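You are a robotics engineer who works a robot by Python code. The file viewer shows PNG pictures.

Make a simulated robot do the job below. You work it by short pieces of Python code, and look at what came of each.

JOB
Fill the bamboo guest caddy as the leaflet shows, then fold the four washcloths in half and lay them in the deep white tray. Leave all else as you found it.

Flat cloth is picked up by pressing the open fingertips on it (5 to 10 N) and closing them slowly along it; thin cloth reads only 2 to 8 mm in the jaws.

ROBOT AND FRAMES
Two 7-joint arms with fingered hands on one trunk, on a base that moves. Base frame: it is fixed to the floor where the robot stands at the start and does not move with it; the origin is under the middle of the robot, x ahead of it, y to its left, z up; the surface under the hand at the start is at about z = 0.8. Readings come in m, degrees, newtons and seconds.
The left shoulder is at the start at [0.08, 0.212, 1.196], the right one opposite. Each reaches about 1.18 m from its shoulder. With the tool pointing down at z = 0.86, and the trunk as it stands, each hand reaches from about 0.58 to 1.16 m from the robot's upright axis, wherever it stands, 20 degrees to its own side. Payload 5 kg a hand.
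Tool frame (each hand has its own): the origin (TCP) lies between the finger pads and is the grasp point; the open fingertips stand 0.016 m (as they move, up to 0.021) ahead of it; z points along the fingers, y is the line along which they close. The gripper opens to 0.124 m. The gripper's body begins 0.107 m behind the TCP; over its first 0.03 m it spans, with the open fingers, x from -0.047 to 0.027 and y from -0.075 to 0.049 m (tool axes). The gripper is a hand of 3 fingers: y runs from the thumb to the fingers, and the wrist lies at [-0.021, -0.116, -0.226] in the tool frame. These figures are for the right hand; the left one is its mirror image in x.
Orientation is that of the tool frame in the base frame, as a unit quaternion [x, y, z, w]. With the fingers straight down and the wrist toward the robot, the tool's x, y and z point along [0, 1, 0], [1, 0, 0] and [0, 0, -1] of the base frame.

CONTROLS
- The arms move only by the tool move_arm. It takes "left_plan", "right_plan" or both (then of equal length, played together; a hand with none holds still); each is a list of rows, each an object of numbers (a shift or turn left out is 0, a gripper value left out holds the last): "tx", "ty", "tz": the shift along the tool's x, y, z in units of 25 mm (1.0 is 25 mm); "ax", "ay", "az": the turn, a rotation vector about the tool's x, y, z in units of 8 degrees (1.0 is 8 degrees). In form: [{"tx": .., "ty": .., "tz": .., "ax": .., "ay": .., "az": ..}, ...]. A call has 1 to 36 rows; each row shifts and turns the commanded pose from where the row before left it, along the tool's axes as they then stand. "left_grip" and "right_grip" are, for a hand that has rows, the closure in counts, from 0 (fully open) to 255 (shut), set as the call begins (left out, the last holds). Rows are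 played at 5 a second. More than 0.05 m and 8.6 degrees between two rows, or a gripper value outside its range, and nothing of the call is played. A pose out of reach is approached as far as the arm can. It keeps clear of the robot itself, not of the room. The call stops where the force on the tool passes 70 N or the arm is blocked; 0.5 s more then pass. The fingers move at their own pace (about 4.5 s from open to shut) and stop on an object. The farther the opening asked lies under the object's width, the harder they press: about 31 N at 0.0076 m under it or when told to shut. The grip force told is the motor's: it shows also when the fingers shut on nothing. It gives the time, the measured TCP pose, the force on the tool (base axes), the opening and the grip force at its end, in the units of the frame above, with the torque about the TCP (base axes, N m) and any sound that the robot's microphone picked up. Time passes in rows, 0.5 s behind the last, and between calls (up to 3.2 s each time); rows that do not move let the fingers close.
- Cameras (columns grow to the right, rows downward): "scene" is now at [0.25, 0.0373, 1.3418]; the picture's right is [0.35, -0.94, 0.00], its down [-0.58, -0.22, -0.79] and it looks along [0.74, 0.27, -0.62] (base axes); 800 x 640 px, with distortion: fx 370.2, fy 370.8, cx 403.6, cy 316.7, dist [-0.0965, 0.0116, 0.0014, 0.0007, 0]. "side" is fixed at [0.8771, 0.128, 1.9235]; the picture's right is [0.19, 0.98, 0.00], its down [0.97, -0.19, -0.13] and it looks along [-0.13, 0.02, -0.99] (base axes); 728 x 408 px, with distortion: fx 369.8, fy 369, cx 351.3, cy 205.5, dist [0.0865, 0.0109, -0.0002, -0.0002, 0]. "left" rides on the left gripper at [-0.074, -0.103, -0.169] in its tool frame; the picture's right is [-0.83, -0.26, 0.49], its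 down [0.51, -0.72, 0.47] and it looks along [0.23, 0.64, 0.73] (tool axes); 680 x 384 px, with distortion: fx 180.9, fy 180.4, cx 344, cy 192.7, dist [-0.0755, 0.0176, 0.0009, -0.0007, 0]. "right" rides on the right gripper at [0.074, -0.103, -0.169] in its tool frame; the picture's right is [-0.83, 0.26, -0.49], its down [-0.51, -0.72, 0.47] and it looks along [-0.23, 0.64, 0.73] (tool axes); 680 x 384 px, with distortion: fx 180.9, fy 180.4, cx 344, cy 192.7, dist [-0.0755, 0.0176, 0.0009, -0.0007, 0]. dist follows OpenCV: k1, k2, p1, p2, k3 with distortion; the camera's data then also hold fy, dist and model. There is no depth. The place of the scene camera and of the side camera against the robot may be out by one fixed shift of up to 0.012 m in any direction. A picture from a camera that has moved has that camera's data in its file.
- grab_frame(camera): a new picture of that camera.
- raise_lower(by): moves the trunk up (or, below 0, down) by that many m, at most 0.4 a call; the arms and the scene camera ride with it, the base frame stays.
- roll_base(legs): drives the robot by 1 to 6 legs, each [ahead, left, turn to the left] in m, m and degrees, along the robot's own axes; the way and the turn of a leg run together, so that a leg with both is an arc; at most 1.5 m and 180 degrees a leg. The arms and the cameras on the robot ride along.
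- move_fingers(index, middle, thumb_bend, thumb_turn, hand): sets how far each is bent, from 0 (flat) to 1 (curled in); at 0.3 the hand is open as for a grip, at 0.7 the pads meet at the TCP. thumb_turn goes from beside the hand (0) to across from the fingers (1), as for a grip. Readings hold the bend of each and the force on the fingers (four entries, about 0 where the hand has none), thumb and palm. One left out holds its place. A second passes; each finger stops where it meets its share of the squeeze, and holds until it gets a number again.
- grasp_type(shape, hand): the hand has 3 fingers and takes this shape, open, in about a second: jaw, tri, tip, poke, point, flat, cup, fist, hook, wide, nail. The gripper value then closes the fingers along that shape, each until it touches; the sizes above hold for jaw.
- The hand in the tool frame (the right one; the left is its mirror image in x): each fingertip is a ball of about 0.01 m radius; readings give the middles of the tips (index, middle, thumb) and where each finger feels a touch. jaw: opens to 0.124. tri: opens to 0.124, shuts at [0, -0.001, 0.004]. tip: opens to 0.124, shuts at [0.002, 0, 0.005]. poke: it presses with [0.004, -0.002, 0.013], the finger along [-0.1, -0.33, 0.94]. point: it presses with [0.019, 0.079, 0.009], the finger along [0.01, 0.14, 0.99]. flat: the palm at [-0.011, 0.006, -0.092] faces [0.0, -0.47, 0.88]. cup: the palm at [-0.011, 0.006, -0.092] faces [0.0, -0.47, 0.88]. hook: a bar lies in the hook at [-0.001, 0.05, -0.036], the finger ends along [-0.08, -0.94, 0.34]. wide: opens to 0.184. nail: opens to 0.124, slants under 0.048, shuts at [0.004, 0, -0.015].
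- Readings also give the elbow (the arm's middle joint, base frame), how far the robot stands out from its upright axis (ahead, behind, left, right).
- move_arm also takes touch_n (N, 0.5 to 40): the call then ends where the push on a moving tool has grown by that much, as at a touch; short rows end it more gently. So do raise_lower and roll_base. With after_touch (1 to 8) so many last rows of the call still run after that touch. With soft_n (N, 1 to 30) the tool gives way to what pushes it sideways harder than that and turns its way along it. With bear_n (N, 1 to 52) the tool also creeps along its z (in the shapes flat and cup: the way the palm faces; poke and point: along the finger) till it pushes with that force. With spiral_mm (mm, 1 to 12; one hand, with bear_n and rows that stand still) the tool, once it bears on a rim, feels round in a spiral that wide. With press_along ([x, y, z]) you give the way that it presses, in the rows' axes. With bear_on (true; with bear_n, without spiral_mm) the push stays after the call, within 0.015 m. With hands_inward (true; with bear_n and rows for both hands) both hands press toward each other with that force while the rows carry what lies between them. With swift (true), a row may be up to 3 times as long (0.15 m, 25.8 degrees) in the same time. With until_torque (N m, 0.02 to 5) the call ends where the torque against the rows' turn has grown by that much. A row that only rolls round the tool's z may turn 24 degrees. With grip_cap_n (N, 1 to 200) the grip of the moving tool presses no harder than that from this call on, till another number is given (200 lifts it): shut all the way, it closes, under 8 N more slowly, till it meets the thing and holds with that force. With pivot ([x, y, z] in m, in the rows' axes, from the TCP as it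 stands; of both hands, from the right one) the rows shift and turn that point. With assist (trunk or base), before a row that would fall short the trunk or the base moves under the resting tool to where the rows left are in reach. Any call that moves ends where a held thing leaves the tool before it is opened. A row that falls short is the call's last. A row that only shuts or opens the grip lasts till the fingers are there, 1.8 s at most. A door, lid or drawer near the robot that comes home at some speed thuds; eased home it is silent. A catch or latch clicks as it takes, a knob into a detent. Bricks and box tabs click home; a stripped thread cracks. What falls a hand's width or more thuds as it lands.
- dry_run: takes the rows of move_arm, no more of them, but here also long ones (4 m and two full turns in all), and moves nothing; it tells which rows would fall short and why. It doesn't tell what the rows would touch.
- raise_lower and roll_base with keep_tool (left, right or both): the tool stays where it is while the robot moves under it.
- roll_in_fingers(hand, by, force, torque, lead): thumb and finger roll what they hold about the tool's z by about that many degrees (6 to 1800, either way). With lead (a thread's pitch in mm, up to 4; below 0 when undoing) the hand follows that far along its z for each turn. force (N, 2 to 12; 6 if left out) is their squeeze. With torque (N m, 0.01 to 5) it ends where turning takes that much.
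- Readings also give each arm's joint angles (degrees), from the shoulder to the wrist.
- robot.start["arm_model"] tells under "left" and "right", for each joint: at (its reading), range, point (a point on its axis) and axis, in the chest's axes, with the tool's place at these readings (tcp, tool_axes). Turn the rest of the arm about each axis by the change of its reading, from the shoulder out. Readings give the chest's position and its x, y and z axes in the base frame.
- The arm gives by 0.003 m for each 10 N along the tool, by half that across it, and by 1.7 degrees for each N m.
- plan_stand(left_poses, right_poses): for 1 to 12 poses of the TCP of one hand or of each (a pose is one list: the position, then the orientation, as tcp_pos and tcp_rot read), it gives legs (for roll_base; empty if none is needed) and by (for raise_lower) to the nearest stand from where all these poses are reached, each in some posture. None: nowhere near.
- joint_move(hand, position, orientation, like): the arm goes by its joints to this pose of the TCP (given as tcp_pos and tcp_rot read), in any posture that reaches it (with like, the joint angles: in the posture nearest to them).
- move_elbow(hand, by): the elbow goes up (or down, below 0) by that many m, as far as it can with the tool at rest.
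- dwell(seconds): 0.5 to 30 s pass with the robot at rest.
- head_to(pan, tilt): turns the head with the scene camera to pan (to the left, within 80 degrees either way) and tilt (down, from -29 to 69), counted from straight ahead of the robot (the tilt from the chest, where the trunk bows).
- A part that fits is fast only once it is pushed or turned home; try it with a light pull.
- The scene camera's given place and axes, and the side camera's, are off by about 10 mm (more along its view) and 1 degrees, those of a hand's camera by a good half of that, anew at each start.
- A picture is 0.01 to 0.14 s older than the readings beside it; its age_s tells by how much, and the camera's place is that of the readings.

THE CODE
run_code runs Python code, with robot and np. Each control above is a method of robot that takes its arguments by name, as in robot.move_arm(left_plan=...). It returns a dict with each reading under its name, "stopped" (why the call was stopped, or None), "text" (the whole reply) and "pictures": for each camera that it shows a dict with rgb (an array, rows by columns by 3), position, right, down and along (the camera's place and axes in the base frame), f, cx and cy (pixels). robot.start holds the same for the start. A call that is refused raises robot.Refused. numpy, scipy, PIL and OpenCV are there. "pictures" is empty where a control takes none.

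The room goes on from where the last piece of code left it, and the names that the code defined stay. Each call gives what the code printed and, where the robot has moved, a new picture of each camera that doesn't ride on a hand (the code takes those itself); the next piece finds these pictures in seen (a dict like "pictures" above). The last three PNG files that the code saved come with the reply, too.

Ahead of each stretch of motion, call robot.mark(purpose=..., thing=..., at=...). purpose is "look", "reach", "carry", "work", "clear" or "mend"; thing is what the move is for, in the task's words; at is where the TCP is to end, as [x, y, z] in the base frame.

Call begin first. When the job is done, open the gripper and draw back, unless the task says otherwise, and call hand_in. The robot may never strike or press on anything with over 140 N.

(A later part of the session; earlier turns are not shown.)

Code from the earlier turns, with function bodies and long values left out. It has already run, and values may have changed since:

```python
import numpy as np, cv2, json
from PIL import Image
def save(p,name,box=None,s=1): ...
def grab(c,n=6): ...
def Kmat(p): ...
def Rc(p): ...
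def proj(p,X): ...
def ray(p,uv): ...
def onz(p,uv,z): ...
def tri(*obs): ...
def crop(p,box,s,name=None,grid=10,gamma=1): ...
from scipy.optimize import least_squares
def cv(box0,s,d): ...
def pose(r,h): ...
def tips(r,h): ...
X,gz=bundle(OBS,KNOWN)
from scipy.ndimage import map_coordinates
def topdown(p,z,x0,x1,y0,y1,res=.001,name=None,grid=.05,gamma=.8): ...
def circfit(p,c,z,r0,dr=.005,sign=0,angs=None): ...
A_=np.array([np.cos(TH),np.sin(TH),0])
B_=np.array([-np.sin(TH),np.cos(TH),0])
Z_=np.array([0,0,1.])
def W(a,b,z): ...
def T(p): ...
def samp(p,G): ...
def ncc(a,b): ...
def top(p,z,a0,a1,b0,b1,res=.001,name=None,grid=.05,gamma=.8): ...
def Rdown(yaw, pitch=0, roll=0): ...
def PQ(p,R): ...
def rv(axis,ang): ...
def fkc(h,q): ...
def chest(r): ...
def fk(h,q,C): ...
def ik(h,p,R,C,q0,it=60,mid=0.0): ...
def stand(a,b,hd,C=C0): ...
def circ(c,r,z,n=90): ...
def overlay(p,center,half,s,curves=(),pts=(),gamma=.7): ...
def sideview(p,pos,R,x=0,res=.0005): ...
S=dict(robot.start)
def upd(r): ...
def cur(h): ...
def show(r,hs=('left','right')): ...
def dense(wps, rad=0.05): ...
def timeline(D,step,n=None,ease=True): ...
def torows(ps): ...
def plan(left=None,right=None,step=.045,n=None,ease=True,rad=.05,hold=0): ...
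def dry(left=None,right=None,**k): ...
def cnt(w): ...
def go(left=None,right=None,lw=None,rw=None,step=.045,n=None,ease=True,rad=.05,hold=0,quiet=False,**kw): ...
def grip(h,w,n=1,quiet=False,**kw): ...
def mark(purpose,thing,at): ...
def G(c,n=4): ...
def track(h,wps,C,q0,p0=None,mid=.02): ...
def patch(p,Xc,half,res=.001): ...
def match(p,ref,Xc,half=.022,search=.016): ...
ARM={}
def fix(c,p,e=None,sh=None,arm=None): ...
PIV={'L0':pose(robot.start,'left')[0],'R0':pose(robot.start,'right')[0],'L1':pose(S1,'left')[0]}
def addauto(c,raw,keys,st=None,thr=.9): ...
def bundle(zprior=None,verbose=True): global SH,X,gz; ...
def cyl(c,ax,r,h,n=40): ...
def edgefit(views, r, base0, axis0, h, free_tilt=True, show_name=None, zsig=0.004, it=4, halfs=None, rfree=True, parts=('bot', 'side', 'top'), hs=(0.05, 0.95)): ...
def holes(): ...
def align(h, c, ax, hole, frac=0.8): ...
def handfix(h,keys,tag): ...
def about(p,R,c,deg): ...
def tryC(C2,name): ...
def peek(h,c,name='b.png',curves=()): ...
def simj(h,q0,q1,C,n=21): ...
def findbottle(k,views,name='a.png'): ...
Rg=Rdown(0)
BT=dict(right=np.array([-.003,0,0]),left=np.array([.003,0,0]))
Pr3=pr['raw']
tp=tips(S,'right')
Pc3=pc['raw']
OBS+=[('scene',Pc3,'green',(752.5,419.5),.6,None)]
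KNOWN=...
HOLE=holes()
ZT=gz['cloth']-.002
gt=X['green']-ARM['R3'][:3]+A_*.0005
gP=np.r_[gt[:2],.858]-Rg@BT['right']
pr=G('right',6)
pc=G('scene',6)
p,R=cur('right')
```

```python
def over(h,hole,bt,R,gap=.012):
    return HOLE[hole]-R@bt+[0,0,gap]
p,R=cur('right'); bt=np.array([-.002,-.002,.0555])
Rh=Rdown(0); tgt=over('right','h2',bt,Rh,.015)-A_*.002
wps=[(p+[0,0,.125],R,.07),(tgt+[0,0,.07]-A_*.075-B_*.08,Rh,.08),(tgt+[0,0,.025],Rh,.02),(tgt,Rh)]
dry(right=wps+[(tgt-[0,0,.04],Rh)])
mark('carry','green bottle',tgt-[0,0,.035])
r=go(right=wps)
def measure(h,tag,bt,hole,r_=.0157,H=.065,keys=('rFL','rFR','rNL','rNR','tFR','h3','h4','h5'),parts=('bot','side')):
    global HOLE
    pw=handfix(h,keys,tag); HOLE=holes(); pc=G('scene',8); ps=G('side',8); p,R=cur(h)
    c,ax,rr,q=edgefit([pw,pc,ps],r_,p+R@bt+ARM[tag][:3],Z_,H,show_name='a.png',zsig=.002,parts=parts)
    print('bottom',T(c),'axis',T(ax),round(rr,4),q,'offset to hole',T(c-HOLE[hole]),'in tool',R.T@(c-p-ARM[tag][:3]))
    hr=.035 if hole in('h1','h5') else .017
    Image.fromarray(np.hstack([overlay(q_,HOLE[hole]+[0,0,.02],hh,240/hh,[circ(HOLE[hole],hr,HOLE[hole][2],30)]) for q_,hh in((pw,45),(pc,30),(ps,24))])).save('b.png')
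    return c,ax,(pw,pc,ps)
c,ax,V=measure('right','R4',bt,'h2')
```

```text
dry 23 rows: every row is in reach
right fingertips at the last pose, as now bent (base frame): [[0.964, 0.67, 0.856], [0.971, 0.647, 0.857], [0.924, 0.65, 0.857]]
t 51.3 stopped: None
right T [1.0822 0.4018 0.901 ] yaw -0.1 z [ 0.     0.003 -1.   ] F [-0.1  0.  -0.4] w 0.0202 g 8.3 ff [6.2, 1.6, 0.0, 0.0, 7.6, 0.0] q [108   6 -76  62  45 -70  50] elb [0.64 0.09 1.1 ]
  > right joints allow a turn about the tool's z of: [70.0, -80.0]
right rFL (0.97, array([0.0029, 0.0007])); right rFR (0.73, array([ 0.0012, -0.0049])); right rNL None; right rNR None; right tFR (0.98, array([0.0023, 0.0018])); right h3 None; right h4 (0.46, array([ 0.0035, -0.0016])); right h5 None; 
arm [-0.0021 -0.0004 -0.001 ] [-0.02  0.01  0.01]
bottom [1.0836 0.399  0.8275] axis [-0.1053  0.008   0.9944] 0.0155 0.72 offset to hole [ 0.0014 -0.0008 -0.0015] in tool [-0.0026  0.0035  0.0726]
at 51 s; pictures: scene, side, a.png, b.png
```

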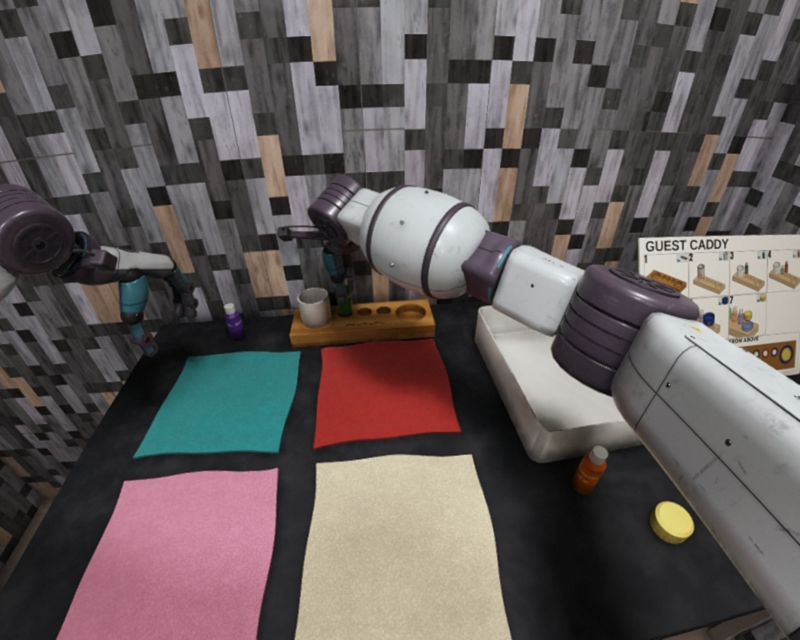

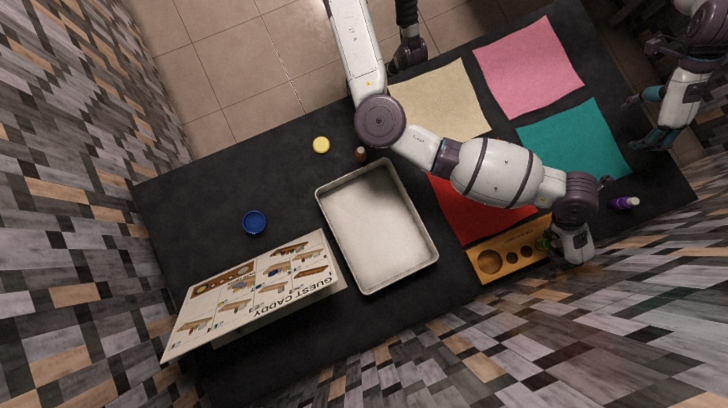

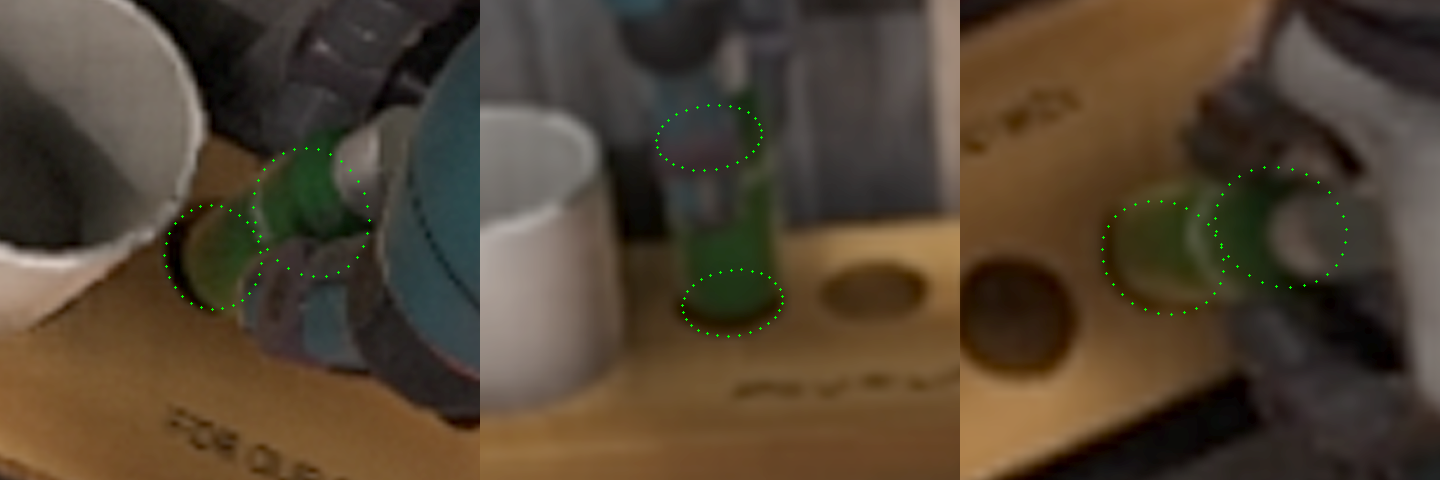

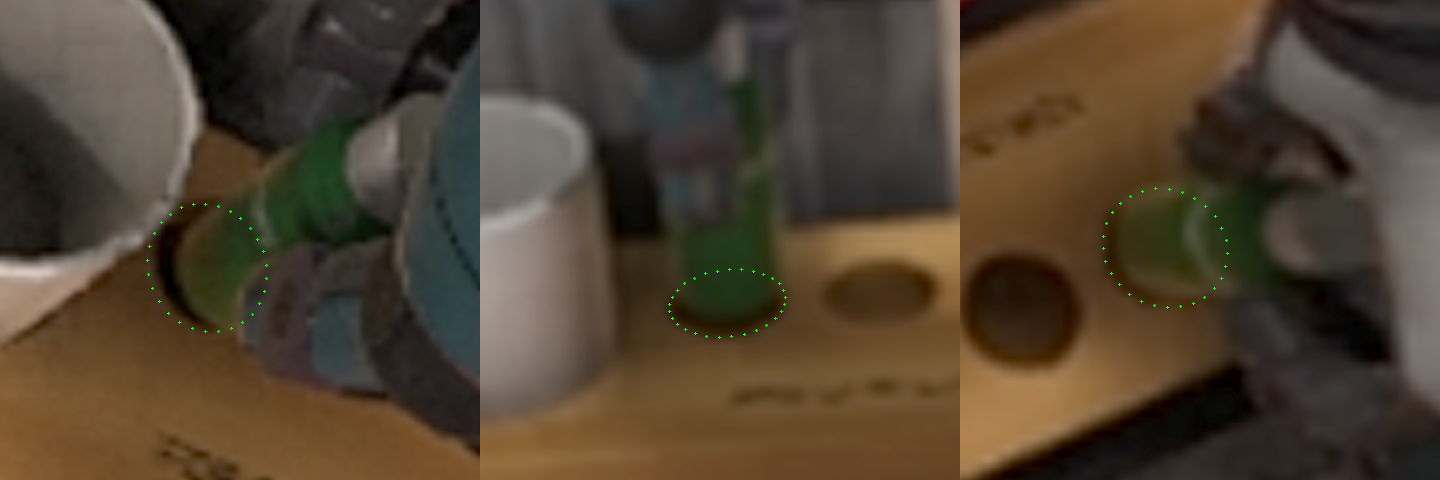

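```python
pw,pc,ps=V; pw2=fix('right',grab('right',16),arm=(PIV['R4'],ARM['R4'])); pc=G('scene',16); ps=G('side',16); plx=G('left',12)
Image.fromarray(np.hstack([crop(pr,(300,190,380,270),9,None,10,.5),crop(pw2,(300,190,380,270),9,None,10,.5)])).save('c.png')
def chroma(p,fn):
    q=dict(p); g=p['rgb'].astype(float); v=fn(g[...,0],g[...,1],g[...,2]); q['rgb']=np.repeat(np.clip(128+v,0,255).astype(np.uint8)[...,None],3,-1); return q
gfn=lambda r,g,b:3*(g-.75*r-.25*b)
p,R=cur('right')
print(S['right_fingertips'])
Image.fromarray(np.vstack([np.hstack([overlay(f(q_),HOLE['h2']+[0,0,.035],hh,180/hh,[circ(HOLE['h2'],.017,HOLE['h2'][2],30)],gamma=.55) for q_,hh in((pw2,36),(pc,24),(ps,20),(plx,24))]) for f in(lambda x:x,lambda x:chroma(x,gfn))])).save('b.png')
```

```text
[[0.0087, 0.0173, 0.0056], [-0.015, 0.0188, 0.0053], [0.0005, -0.0263, 0.0046]]
at 51 s; pictures: c.png, b.png
```

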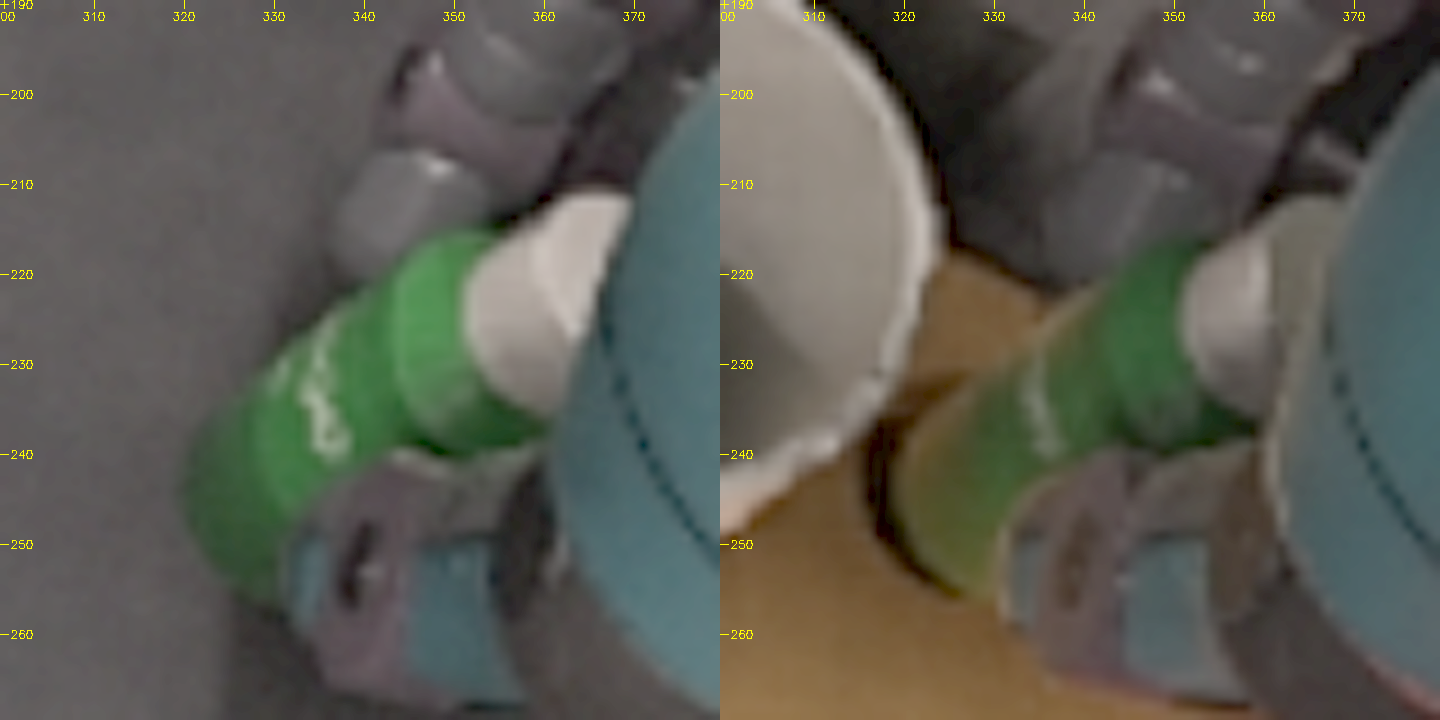

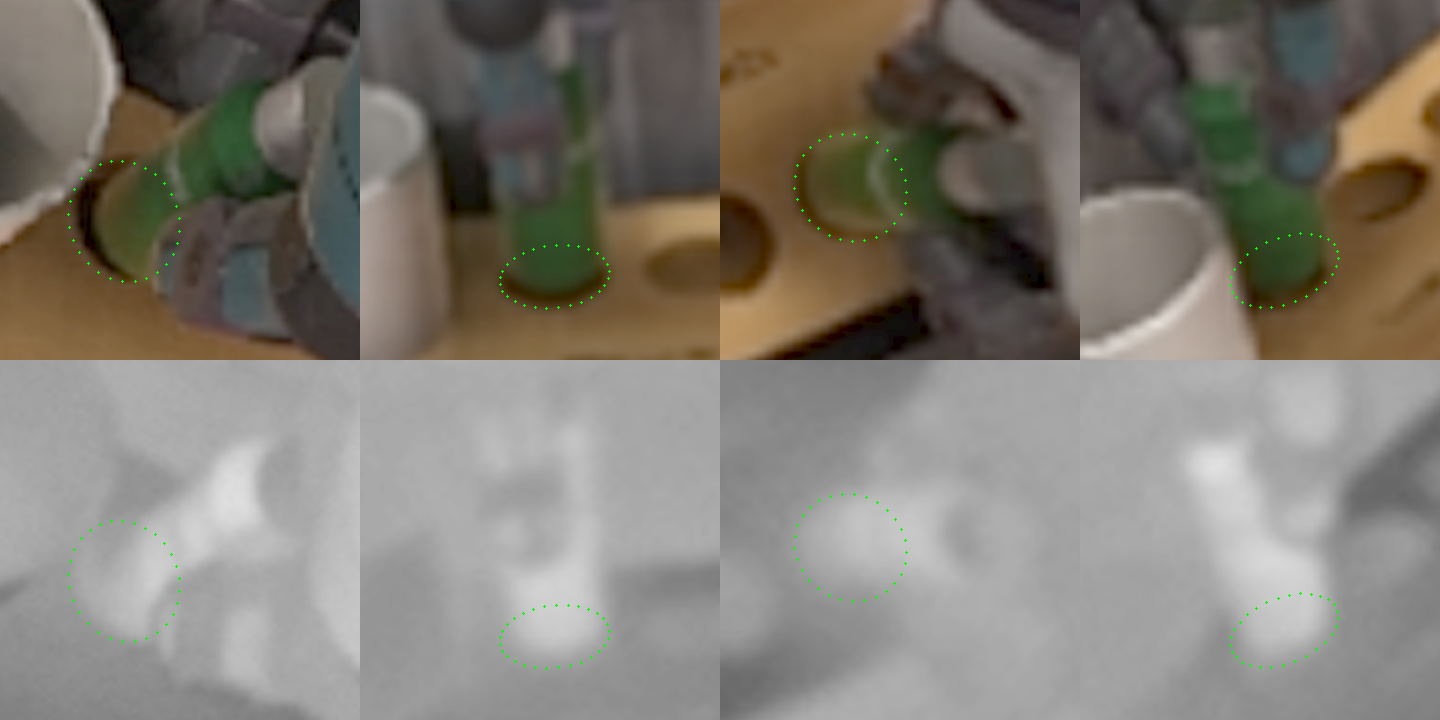

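```python
PIV['L6']=cur('left')[0]; addauto('left',plx['raw'],['rFL','tFR','rNL','tNR','h3','h4','h5'],'L6'); bundle(verbose=False); HOLE=holes()
plw=fix('left',plx['raw'],arm=(PIV['L6'],ARM['L6'])); pc=fix('scene',pc['raw']); ps=fix('side',ps['raw'])
def rimshift(p,hole,r_,angs):
    # shift the camera so that the visible part of this hole's rim lies where the hole is
    g=p['rgb'].astype(float).sum(-1); A=np.radians(angs); rs=np.linspace(r_-.003,r_+.004,36); c=HOLE[hole]
    pts=c+np.stack([np.outer(np.cos(A),rs),np.outer(np.sin(A),rs),np.zeros((len(A),len(rs)))],-1); uv=proj(p,pts)
    D=np.gradient(map_coordinates(g,[uv[...,1],uv[...,0]],order=3),axis=1); j=D.argmax(1)
    s=least_squares(lambda x:np.cos(A)*x[0]+np.sin(A)*x[1]+r_-rs[j],[0,0],loss='soft_l1',f_scale=.0005); return s.x
def facing(p,c,w=60):
    d=p['position']-c; a=np.degrees(np.arctan2(d[1],d[0])); return np.arange(a-w,a+w+1,5)
for nm,q_ in(('right',pw2),('scene',pc),('side',ps),('left',plw)): print(nm,rimshift(q_,'h2',.017,facing(q_,HOLE['h2'])))
def bottomfit(views,c0,r_,w=55,name='a.png',zsig=.006):
    x=np.array(c0,float)
    for it in range(3):
        M=[]
        for p in views:
            A=np.radians(facing(p,x,w)); N=np.c_[np.cos(A),np.sin(A),0*A]; a=proj(p,x+r_*N); n=proj(p,x+(r_+1e-4)*N)-a
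            tt=proj(p,x+r_*N+1e-4*np.cross(Z_,N))-a; tt/=np.linalg.norm(tt,axis=1)[:,None]; nn=np.c_[-tt[:,1],tt[:,0]]; nn*=np.sign((nn*n).sum(1))[:,None]
            s=np.linspace(-2,2,41); uv=a[:,None]+s[None,:,None]*nn[:,None]
            D=np.gradient(map_coordinates(p['rgb'].astype(float).sum(-1),[uv[...,1],uv[...,0]],order=3),s,axis=1); j=D.argmin(1)
            M.append((N,a+s[j][:,None]*nn,nn,(j>0)&(j<40)&(D.min(1)<-8)))
        f=lambda x:np.concatenate([(((proj(p,x+r_*N)-E)*nn).sum(1)/.3)[ok] for p,(N,E,nn,ok) in zip(views,M)]+[[(x[2]-c0[2])/zsig]])
        s_=least_squares(f,x,loss='soft_l1',x_scale=.01); x=s_.x
    if name: Image.fromarray(np.hstack([overlay(q_,x+[0,0,.01],hh,180/hh,[circ(x,r_,x[2],30)],gamma=.55) for q_ in views for hh in[max(.04,r_*1.7)*q_['f']/np.linalg.norm(q_['position']-x)//1]])).save(name)
    return x,float(np.std(s_.fun))
x,e=bottomfit([pc,ps,plw],HOLE['h2']+[0,0,.006],.0155); print(T(x-HOLE['h2']),e)
x,e=bottomfit([pw2,pc,ps,plw],HOLE['h2']+[0,0,.006],.0155); print(T(x-HOLE['h2']),e)
```

```text
left rFL (0.93, array([-0.001 ,  0.0041])); left tFR (0.97, array([-0.0014,  0.0031])); left rNL (0.98, array([0.0008, 0.0022])); left tNR (0.98, array([0.0004, 0.0022])); left h3 (0.66, array([-0.0039,  0.0031])); left h4 (0.89, array([-0.0021,  0.0038])); left h5 None; 
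right [ 0.0018 -0.0008]
scene [-0.     -0.0003]
side [ 0.0002 -0.0005]
left [-0.0001 -0.0002]
[-0.0015 -0.0009  0.0074] 0.8271654904819579
[-0.0005 -0.0024  0.0077] 1.5706829324562197
at 51 s; pictures: a.png
```

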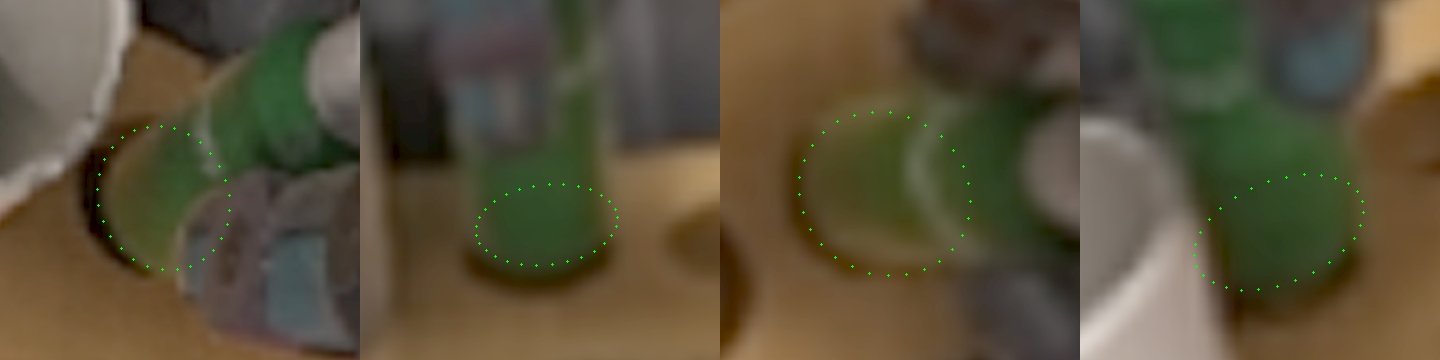

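```python
def snap(p,hole,r_,w=60):
    q=dict(p)
    for i in range(2): q['position']=q['position']-np.r_[rimshift(q,hole,r_,facing(q,HOLE[hole],w)),0]
    return q
Vs=[snap(q_,'h2',.017) for q_ in(pw2,pc,ps,plw)]
x2,e=bottomfit(Vs,HOLE['h2']+[0,0,.007],.0155); print(T(x2-HOLE['h2']),e)
x1,e=bottomfit([pc,ps,plw],HOLE['h2']+[0,0,.006],.0155,name=None)
x=(x1+x2)/2; p,R=cur('right'); print('in tool(told)',R.T@(x-p))
pa=p+HOLE['h2']-x
if np.linalg.norm(x1-x2)<.003:
    r=go(right=[(pa+[0,0,.004],R,.002),(pa-[0,0,.027],R)],step=.003,ease=False,touch_n=3)
    print('depth',pa[2]-cur('right')[0][2], T(cur('right')[0]-pa),S['right_wrist_torque'])
    _=peek('right',HOLE['h2']+[0,0,.02])
```

```text
[-0.003  -0.0019  0.0092] 1.3264383945699665
in tool(told) [-0.0034 -0.0023  0.0638]
t 54.1 stopped: stopped in row 12 (right hand): the force on the tool changed by as much as was asked; the commanded pose now lies on the row's line, as far along as the tool got
right T [1.0842 0.4029 0.8718] yaw -0.1 z [ 0.     0.003 -1.   ] F [ 0.5  0.1 -0.3] w 0.0218 g 9.9 ff [7.9, 2.0, 0.1, 0.0, 9.4, 0.1] q [106   5 -76  60  44 -68  50] elb [0.63 0.09 1.08]
  > right joints allow a turn about the tool's z of: [60.0, -70.0]
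  > stopped in row 12 (right hand): the force on the tool changed by as much as was asked; the commanded pose now lies on the row's line, as far along as the tool got
depth 0.020897935416789193 [-0.0002 -0.0003 -0.0209] [-0.04, 0.06, 0.01]
at 54 s; pictures: scene, side, a.png, b.png
```

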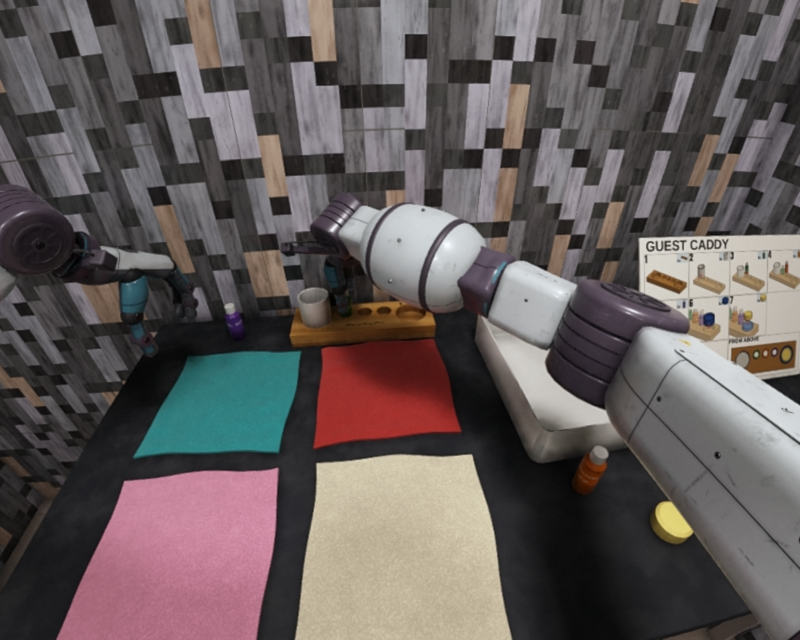

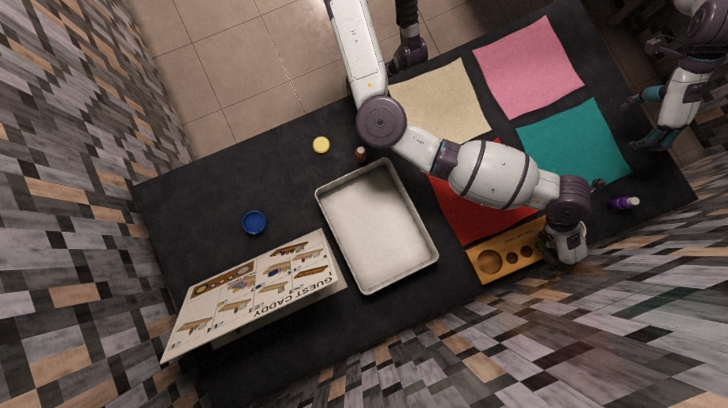

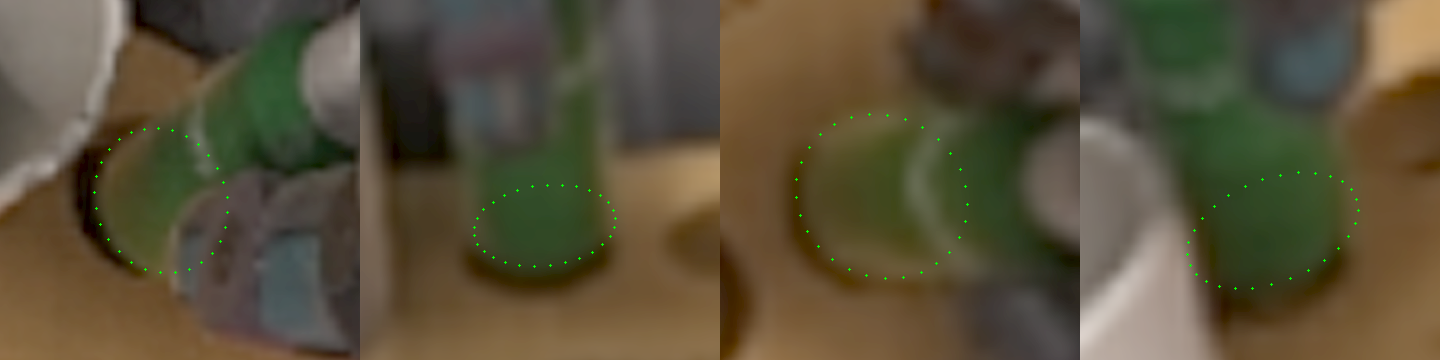

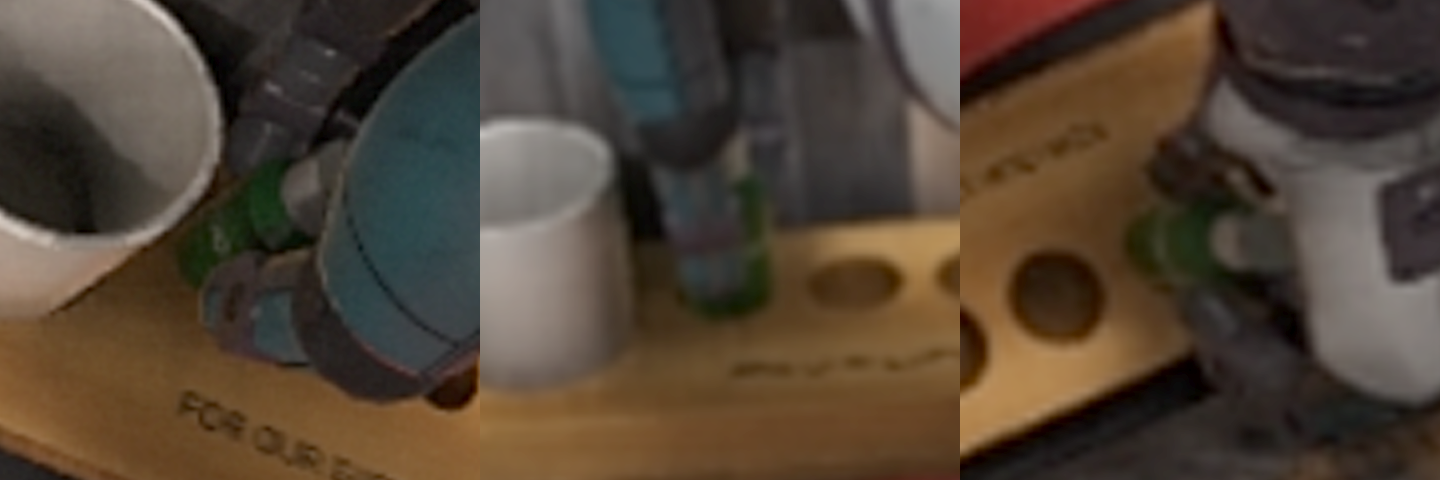

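```python
pIns=dict(h2=cur('right')[0].copy())
p,R=cur('right')
Ro=Rdown(85); oP=np.r_[X['orange'][:2],.858]-Ro@np.array([-.003,-.001,0])
wps=[(p+[0,0,.085],R,.035),(W(.93,.27,.98),Rdown(20),.1),(oP+[0,0,.095],Ro,.04),(oP+[0,0,.058],Ro)]
dry(right=wps+[(oP,Ro)])
mark('clear','green bottle',p+[0,0,.085])
r=grip('right',.039)
```

```text
dry 19 rows: every row is in reach
right fingertips at the last pose, as now bent (base frame): [[0.577, 0.212, 0.854], [0.599, 0.217, 0.855], [0.592, 0.171, 0.855]]
t 55.8 stopped: None
right T [1.0831 0.4032 0.8714] yaw -0.2 z [ 0.001  0.006 -1.   ] F [-3.9 -0.3 -0.9] w 0.0389 g 0.0 ff [0.0, 4.0, 0.1, 0.0, 0.0, 0.0] q [106   5 -76  60  44 -68  50] elb [0.63 0.09 1.08]
  > right joints allow a turn about the tool's z of: [60.0, -70.0]
at 56 s; pictures: scene, side
```

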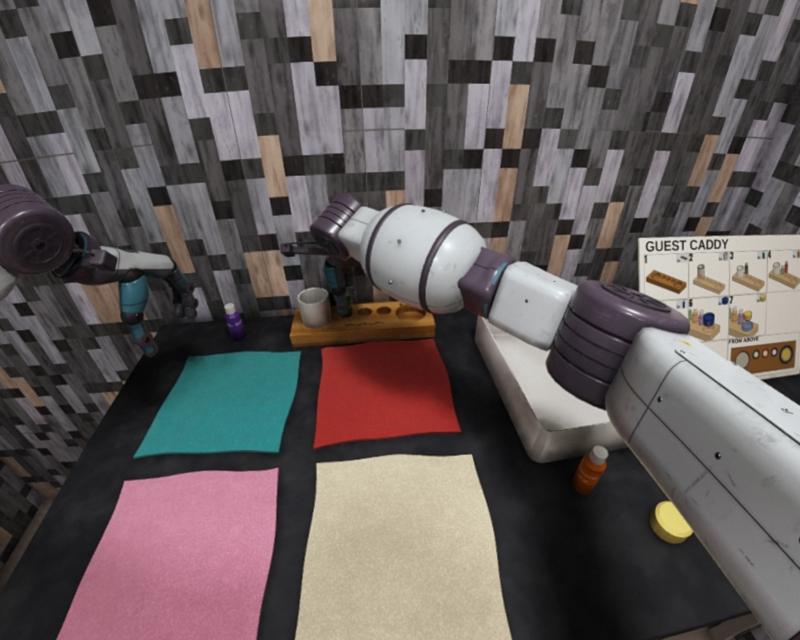

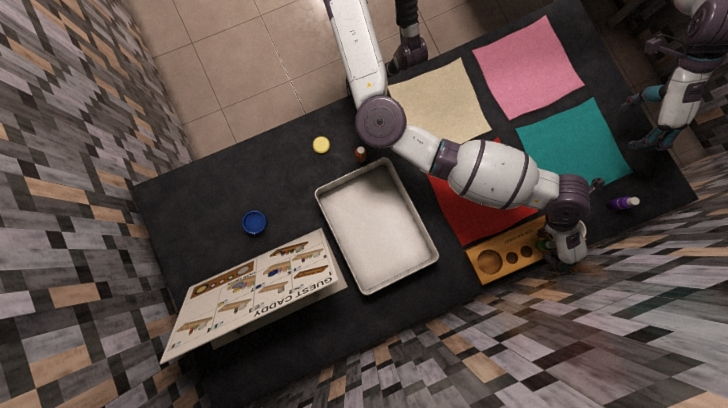

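```python
p,R=cur('right')
r=go(right=[(p-A_*.003+[0,0,.006],R,.004),(p-A_*.005+[0,0,.06],R)],step=.025,ease=False)
mark('reach','orange bottle',oP)
p,R=cur('right')
# the fingers open on the way, once away from the wall
wps=[(p-A_*.06-B_*.03+[0,0,.04],R,.05),(W(.90,.25,.98),Rdown(22),.1),(oP+[0,0,.095],Ro,.04),(oP+[0,0,.058],Ro)]
pl_=plan(right=wps)['right_plan']; print(len(pl_))
r=go(right=wps,rw=.039)
pr=G('right',6); Pr5=pr['raw']; pc=G('scene',6); tp=tips(S,'right')
crop(pr,(0,0,680,384),2.2,'a.png',20,.7)
print(proj(pr,X['orange']),proj(pr,X['soap']))
Image.fromarray(np.hstack([overlay(q_,X['orange'],hh,350/hh,[circ(X['orange'],.0103,X['orange'][2],20),circ(X['orange'],.0157,ZT,20)],tp,gamma=.55) for q_,hh in((pr,50),(pc,50))])).save('b.png')
```

```text
t 56.9 stopped: None
right T [1.0795 0.4031 0.9318] yaw -0.1 z [ 0.002  0.004 -1.   ] F [0.3 0.  0.1] w 0.0392 g 0.1 ff [0.1, 0.1, 0.0, 0.0, 0.0, 0.0] q [108   6 -74  63  45 -72  49] elb [0.64 0.09 1.11]
  > right joints allow a turn about the tool's z of: [70.0, -80.0]
17
t 60.6 stopped: None
right T [0.618  0.0458 0.9174] yaw 84.8 z [ 0.002 -0.002 -1.   ] F [0.1 0.2 0.1] w 0.0392 g 0.1 ff [0.0, 0.0, 0.0, 0.1, 0.0, 0.0] q [ 90  75 -62 122 111 -68 -53] elb [ 0.26 -0.31  1.13]
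  > right joints allow a turn about the tool's z of: [90.0, -150.0]
[338.4177 237.7992] [227.6886 305.203 ]
at 61 s; pictures: scene, side, a.png, b.png
```

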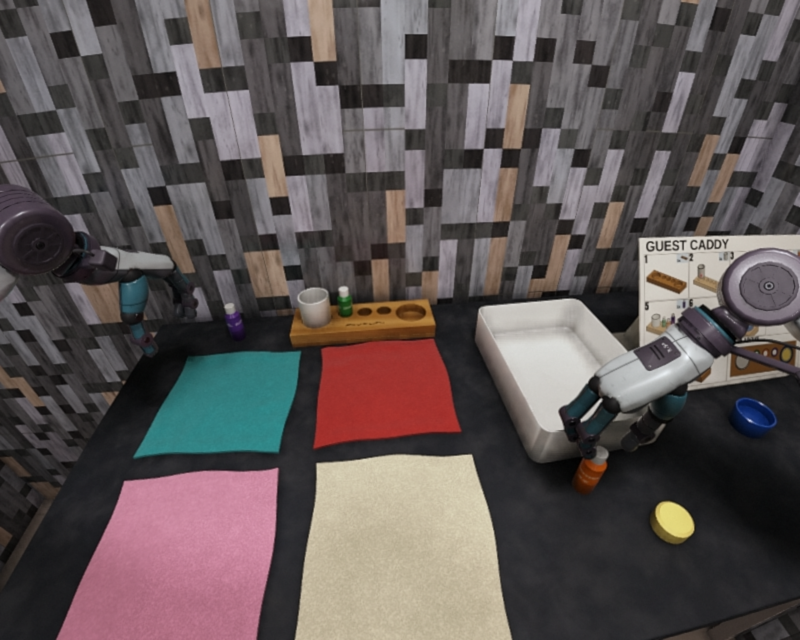

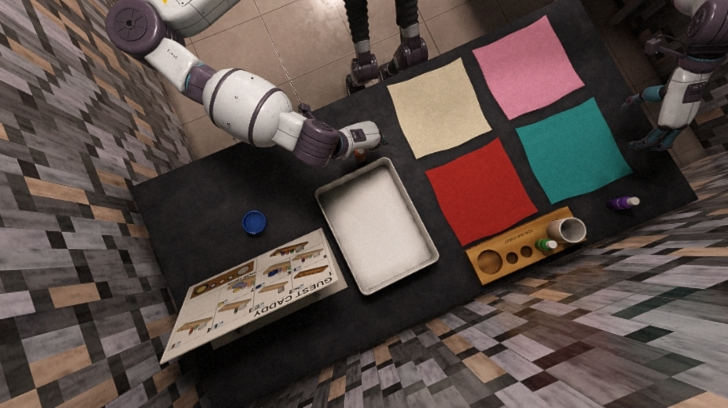

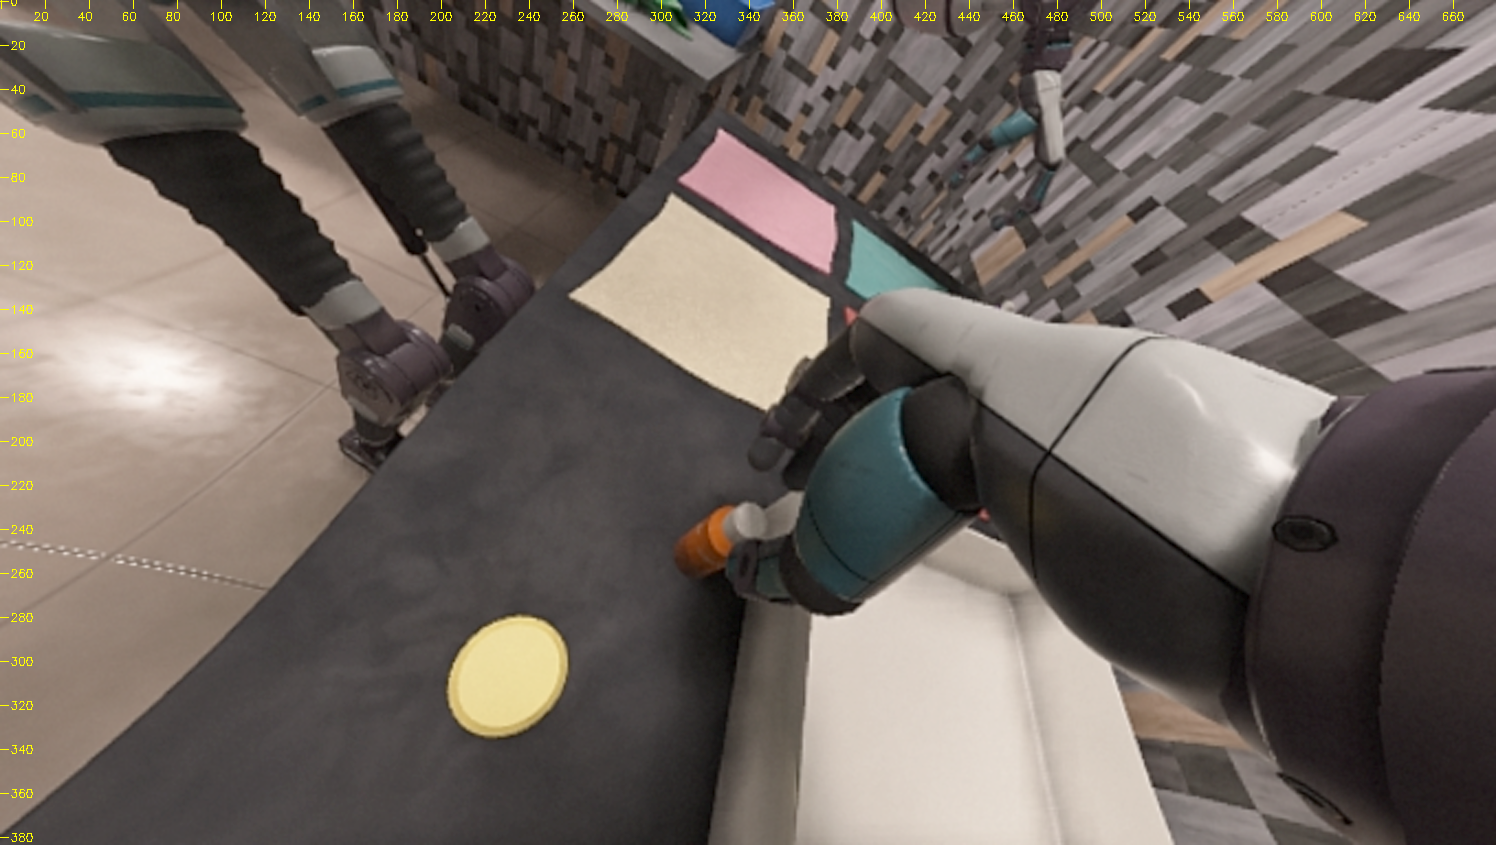

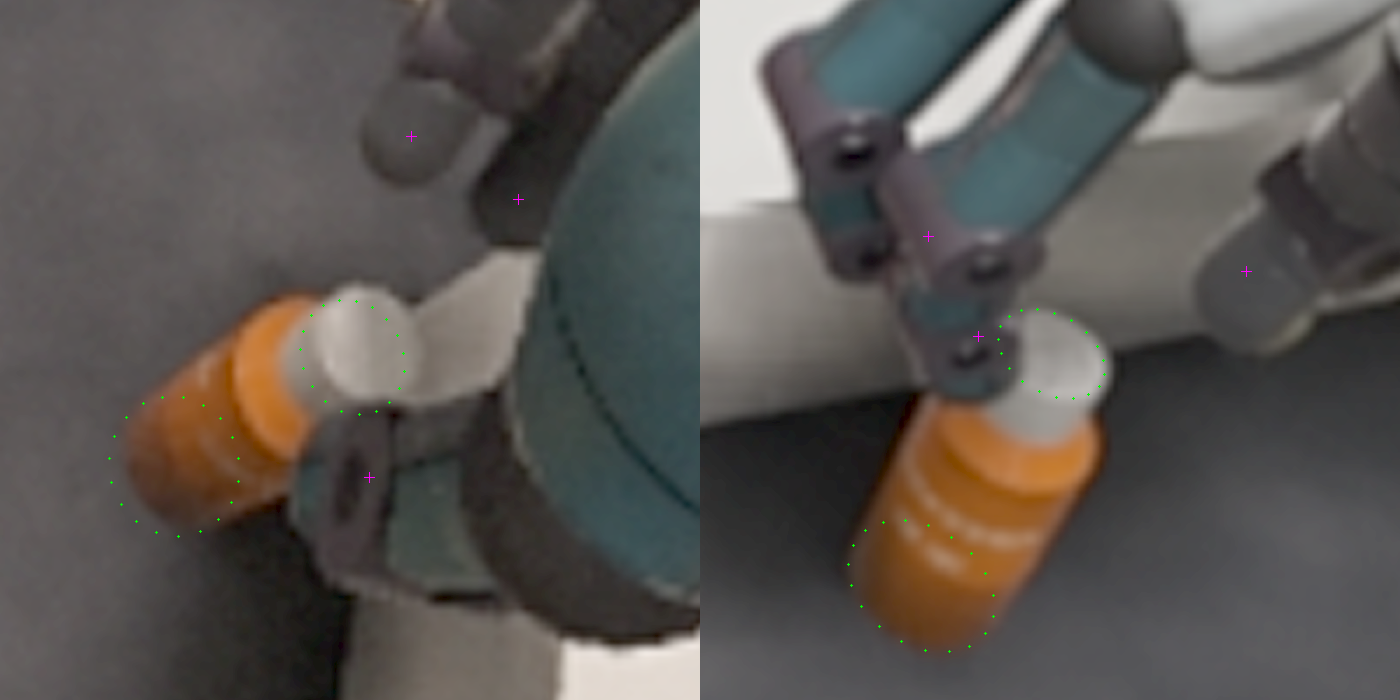

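```python
PIV['R5']=cur('right')[0]
u0=np.array([int(338.4177-50),int(237.7992-50)])
OBS+=[('right',Pr5,'orange',tuple(u0+np.array([367,343])/7),.6,'R5'),('right',Pr5,'soap',(509/2.2-.5,675/2.2-.5),1,'R5'),('right',Pr5,'yNR',(568/2.2-.5,296/2.2-.5),.7,'R5'),('right',Pr5,'yNL',(672/2.2-.5,193/2.2-.5),.8,'R5')]
addauto('right',Pr5,['yFL','pFR','pNL','tNR'],'R5')
KNOWN+=[('right',Pr5,tp[0],tuple(u0+np.array([408,140])/7),.7,'R5','R5'),('right',Pr5,tp[1],tuple(u0+np.array([518,202])/7),1,'R5','R5')]
uc=proj(pc,X['orange']); uc0=np.array([int(uc[0]-50),int(uc[1]-50)])
KNOWN+=[('scene',pc['raw'],tp[2],tuple(uc0+np.array([1250-700,296])/7),1,'R5',None)]
bundle(verbose=False); HOLE=holes(); print(T(ARM['R5'][:3]),T(X['orange']),gz)
ot=X['orange']-ARM['R5'][:3]
oP=np.r_[ot[:2],.858]-Ro@np.array([-.003,-.001,0]); print(T(oP))
r=go(right=[(oP+[0,0,.04],Ro,.01),(oP,Ro)],step=.016,rw=.052)
if not r['stopped'] and np.linalg.norm(S['right_force'])<2:
    r=grip('right',0,n=2,grip_cap_n=12)
print(S['right_fingertips'])
pr=G('right',6); pc=G('scene',6); p,R=cur('right'); prg=pr
Image.fromarray(np.hstack([overlay(q_,p+[0,0,-.01],hh,300/hh) for q_,hh in((pr,50),(pc,50))])).save('a.png')
```

```text
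right yFL (0.99, array([0.0003, 0.0054])); right pFR (0.98, array([-0.0013,  0.0039])); right pNL (0.97, array([-0.0001, -0.0021])); right tNR (0.91, array([-0.0016,  0.0053])); 
[-0.0012 -0.0012 -0.0023] [0.6205 0.0456 0.8875] {'bottle': np.float64(0.8873978259347706), 'caddy': np.float64(0.8301724744992963), 'cloth': np.float64(0.8021000659970439)}
[0.6188 0.048  0.858 ]
t 62.2 stopped: None
right T [0.6186 0.048  0.8581] yaw 85.3 z [ 0.  0. -1.] F [ 0.   0.2 -0.2] w 0.0498 g 0.1 ff [0.0, 0.1, 0.0, 0.0, 0.0, 0.0] q [ 84  74 -64 120 108 -64 -56] elb [ 0.26 -0.31  1.11]
  > right joints allow a turn about the tool's z of: [180.0, -150.0]
t 64.1 stopped: None
right T [0.6185 0.0479 0.8584] yaw 85.3 z [ 0.002 -0.002 -1.   ] F [0.1 0.1 0. ] w 0.0241 g 8.4 ff [3.5, 3.5, 0.1, 0.0, 7.9, 0.0] q [ 84  74 -64 120 107 -64 -56] elb [ 0.26 -0.31  1.11]
  > right joints allow a turn about the tool's z of: [180.0, -150.0]
[[0.0088, 0.0208, 0.0051], [-0.016, 0.0214, 0.0051], [-0.0005, -0.022, 0.0027]]
at 64 s; pictures: scene, side, a.png
```

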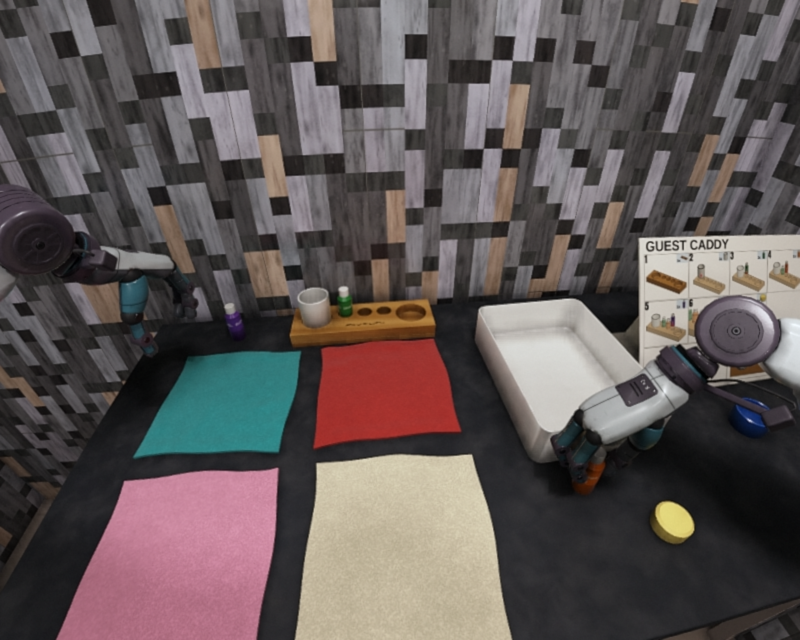

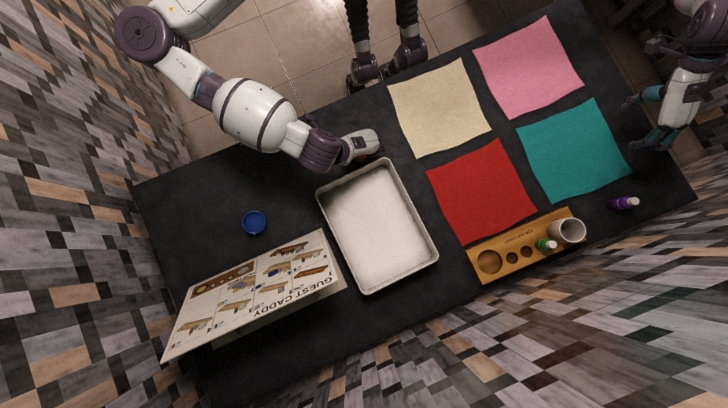

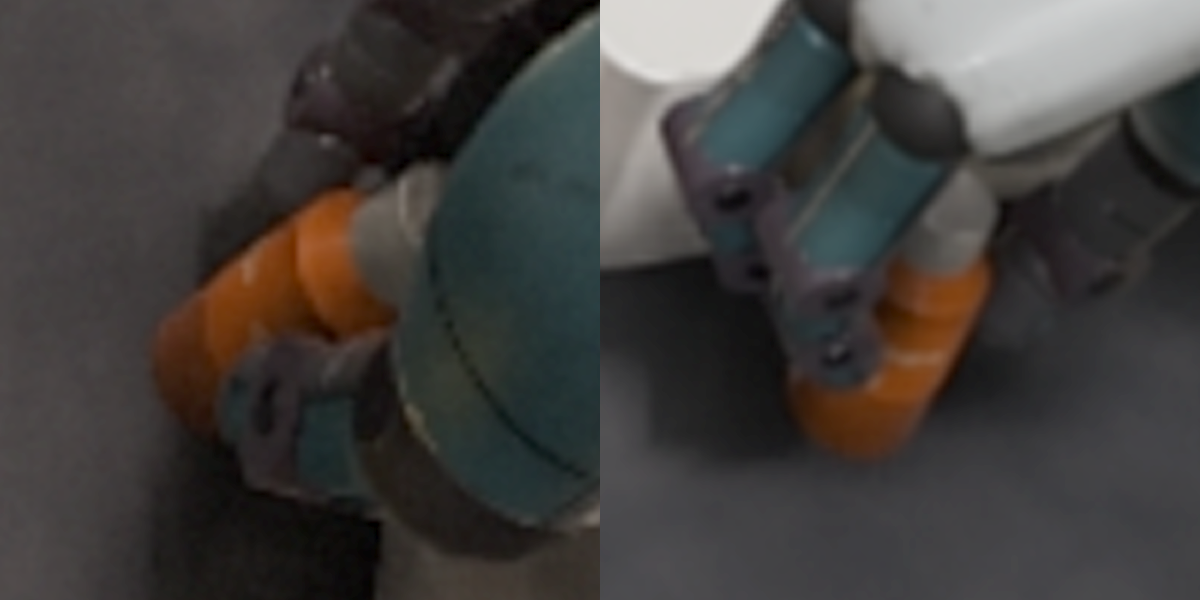

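```python
p,R=cur('right'); bt=np.array([-.003,.0013,.0625])
Rh=Rdown(-12); tgt=over('right','h3',bt,Rh,.010)+W(-.0006,.001,0)
wps=[(p+[0,0,.125],R,.05),(tgt+[0,0,.07]-A_*.08-B_*.05,Rdown(-5),.08),(tgt+[0,0,.025],Rh,.02),(tgt,Rh)]
dry(right=wps+[(tgt-[0,0,.035],Rh)])
mark('carry','orange bottle',tgt-[0,0,.031])
r=go(right=wps)
def measure2(h,hole,bt,r_,hr,other=None,n=12,w=55,zs=.004):
    p,R=cur(h); views=[G(h,n),G('scene',n),G('side',n)]+([G(other,n)] if other else [])
    Image.fromarray(np.hstack([overlay(q_,HOLE[hole]+[0,0,.02],hh,180/hh,[circ(HOLE[hole],hr,HOLE[hole][2],30)],gamma=.55) for q_ in views for hh in[max(.05,hr*1.9)*q_['f']/np.linalg.norm(q_['position']-HOLE[hole])//1]])).save('b.png')
    Vs=[snap(q_,hole,hr) for q_ in views]; print('snaps',[T(a['position']-b['position'])[:2] for a,b in zip(Vs,views)])
    x0=p+R@bt
    for nm,vv in(('fixed cams',views[1:3]),('snapped',Vs)):
        x,e=bottomfit(vv,x0,r_,w=w,zsig=zs); print(nm,T(x-HOLE[hole]),round(e,2))
    print('told',T(x0-HOLE[hole])); return x,Vs,views
x,Vs,views=measure2('right','h3',bt,.0155,.017,'left')
Image.fromarray(np.hstack([crop(prg,(300,190,380,270),9,None,10,.5),crop(views[0],(300,190,380,270),9,None,10,.5)])).save('c.png')
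```

```text
dry 20 rows: every row is in reach
right fingertips at the last pose, as now bent (base frame): [[0.979, 0.625, 0.861], [0.98, 0.6, 0.861], [0.936, 0.614, 0.863]]
t 68.4 stopped: None
right T [1.0803 0.3586 0.9014] yaw -12.0 z [-0.006  0.006 -1.   ] F [ 0.2 -0.1 -0.3] w 0.0221 g 8.4 ff [3.9, 4.4, 0.1, 0.0, 8.0, 0.0] q [107   8 -75  64  41 -76  60] elb [0.63 0.07 1.1 ]
  > right joints allow a turn about the tool's z of: [60.0, -90.0]
snaps [array([-0.003 ,  0.0018]), array([-0.0004,  0.0004]), array([0.0008, 0.0005]), array([-0.0001, -0.0021])]
fixed cams [-0.0021 -0.0004  0.0094] 0.42
snapped [-0.0018 -0.0008  0.0093] 1.04
told [-0.001   0.0005  0.0087]
at 68 s; pictures: scene, side, b.png, a.png, c.png
```

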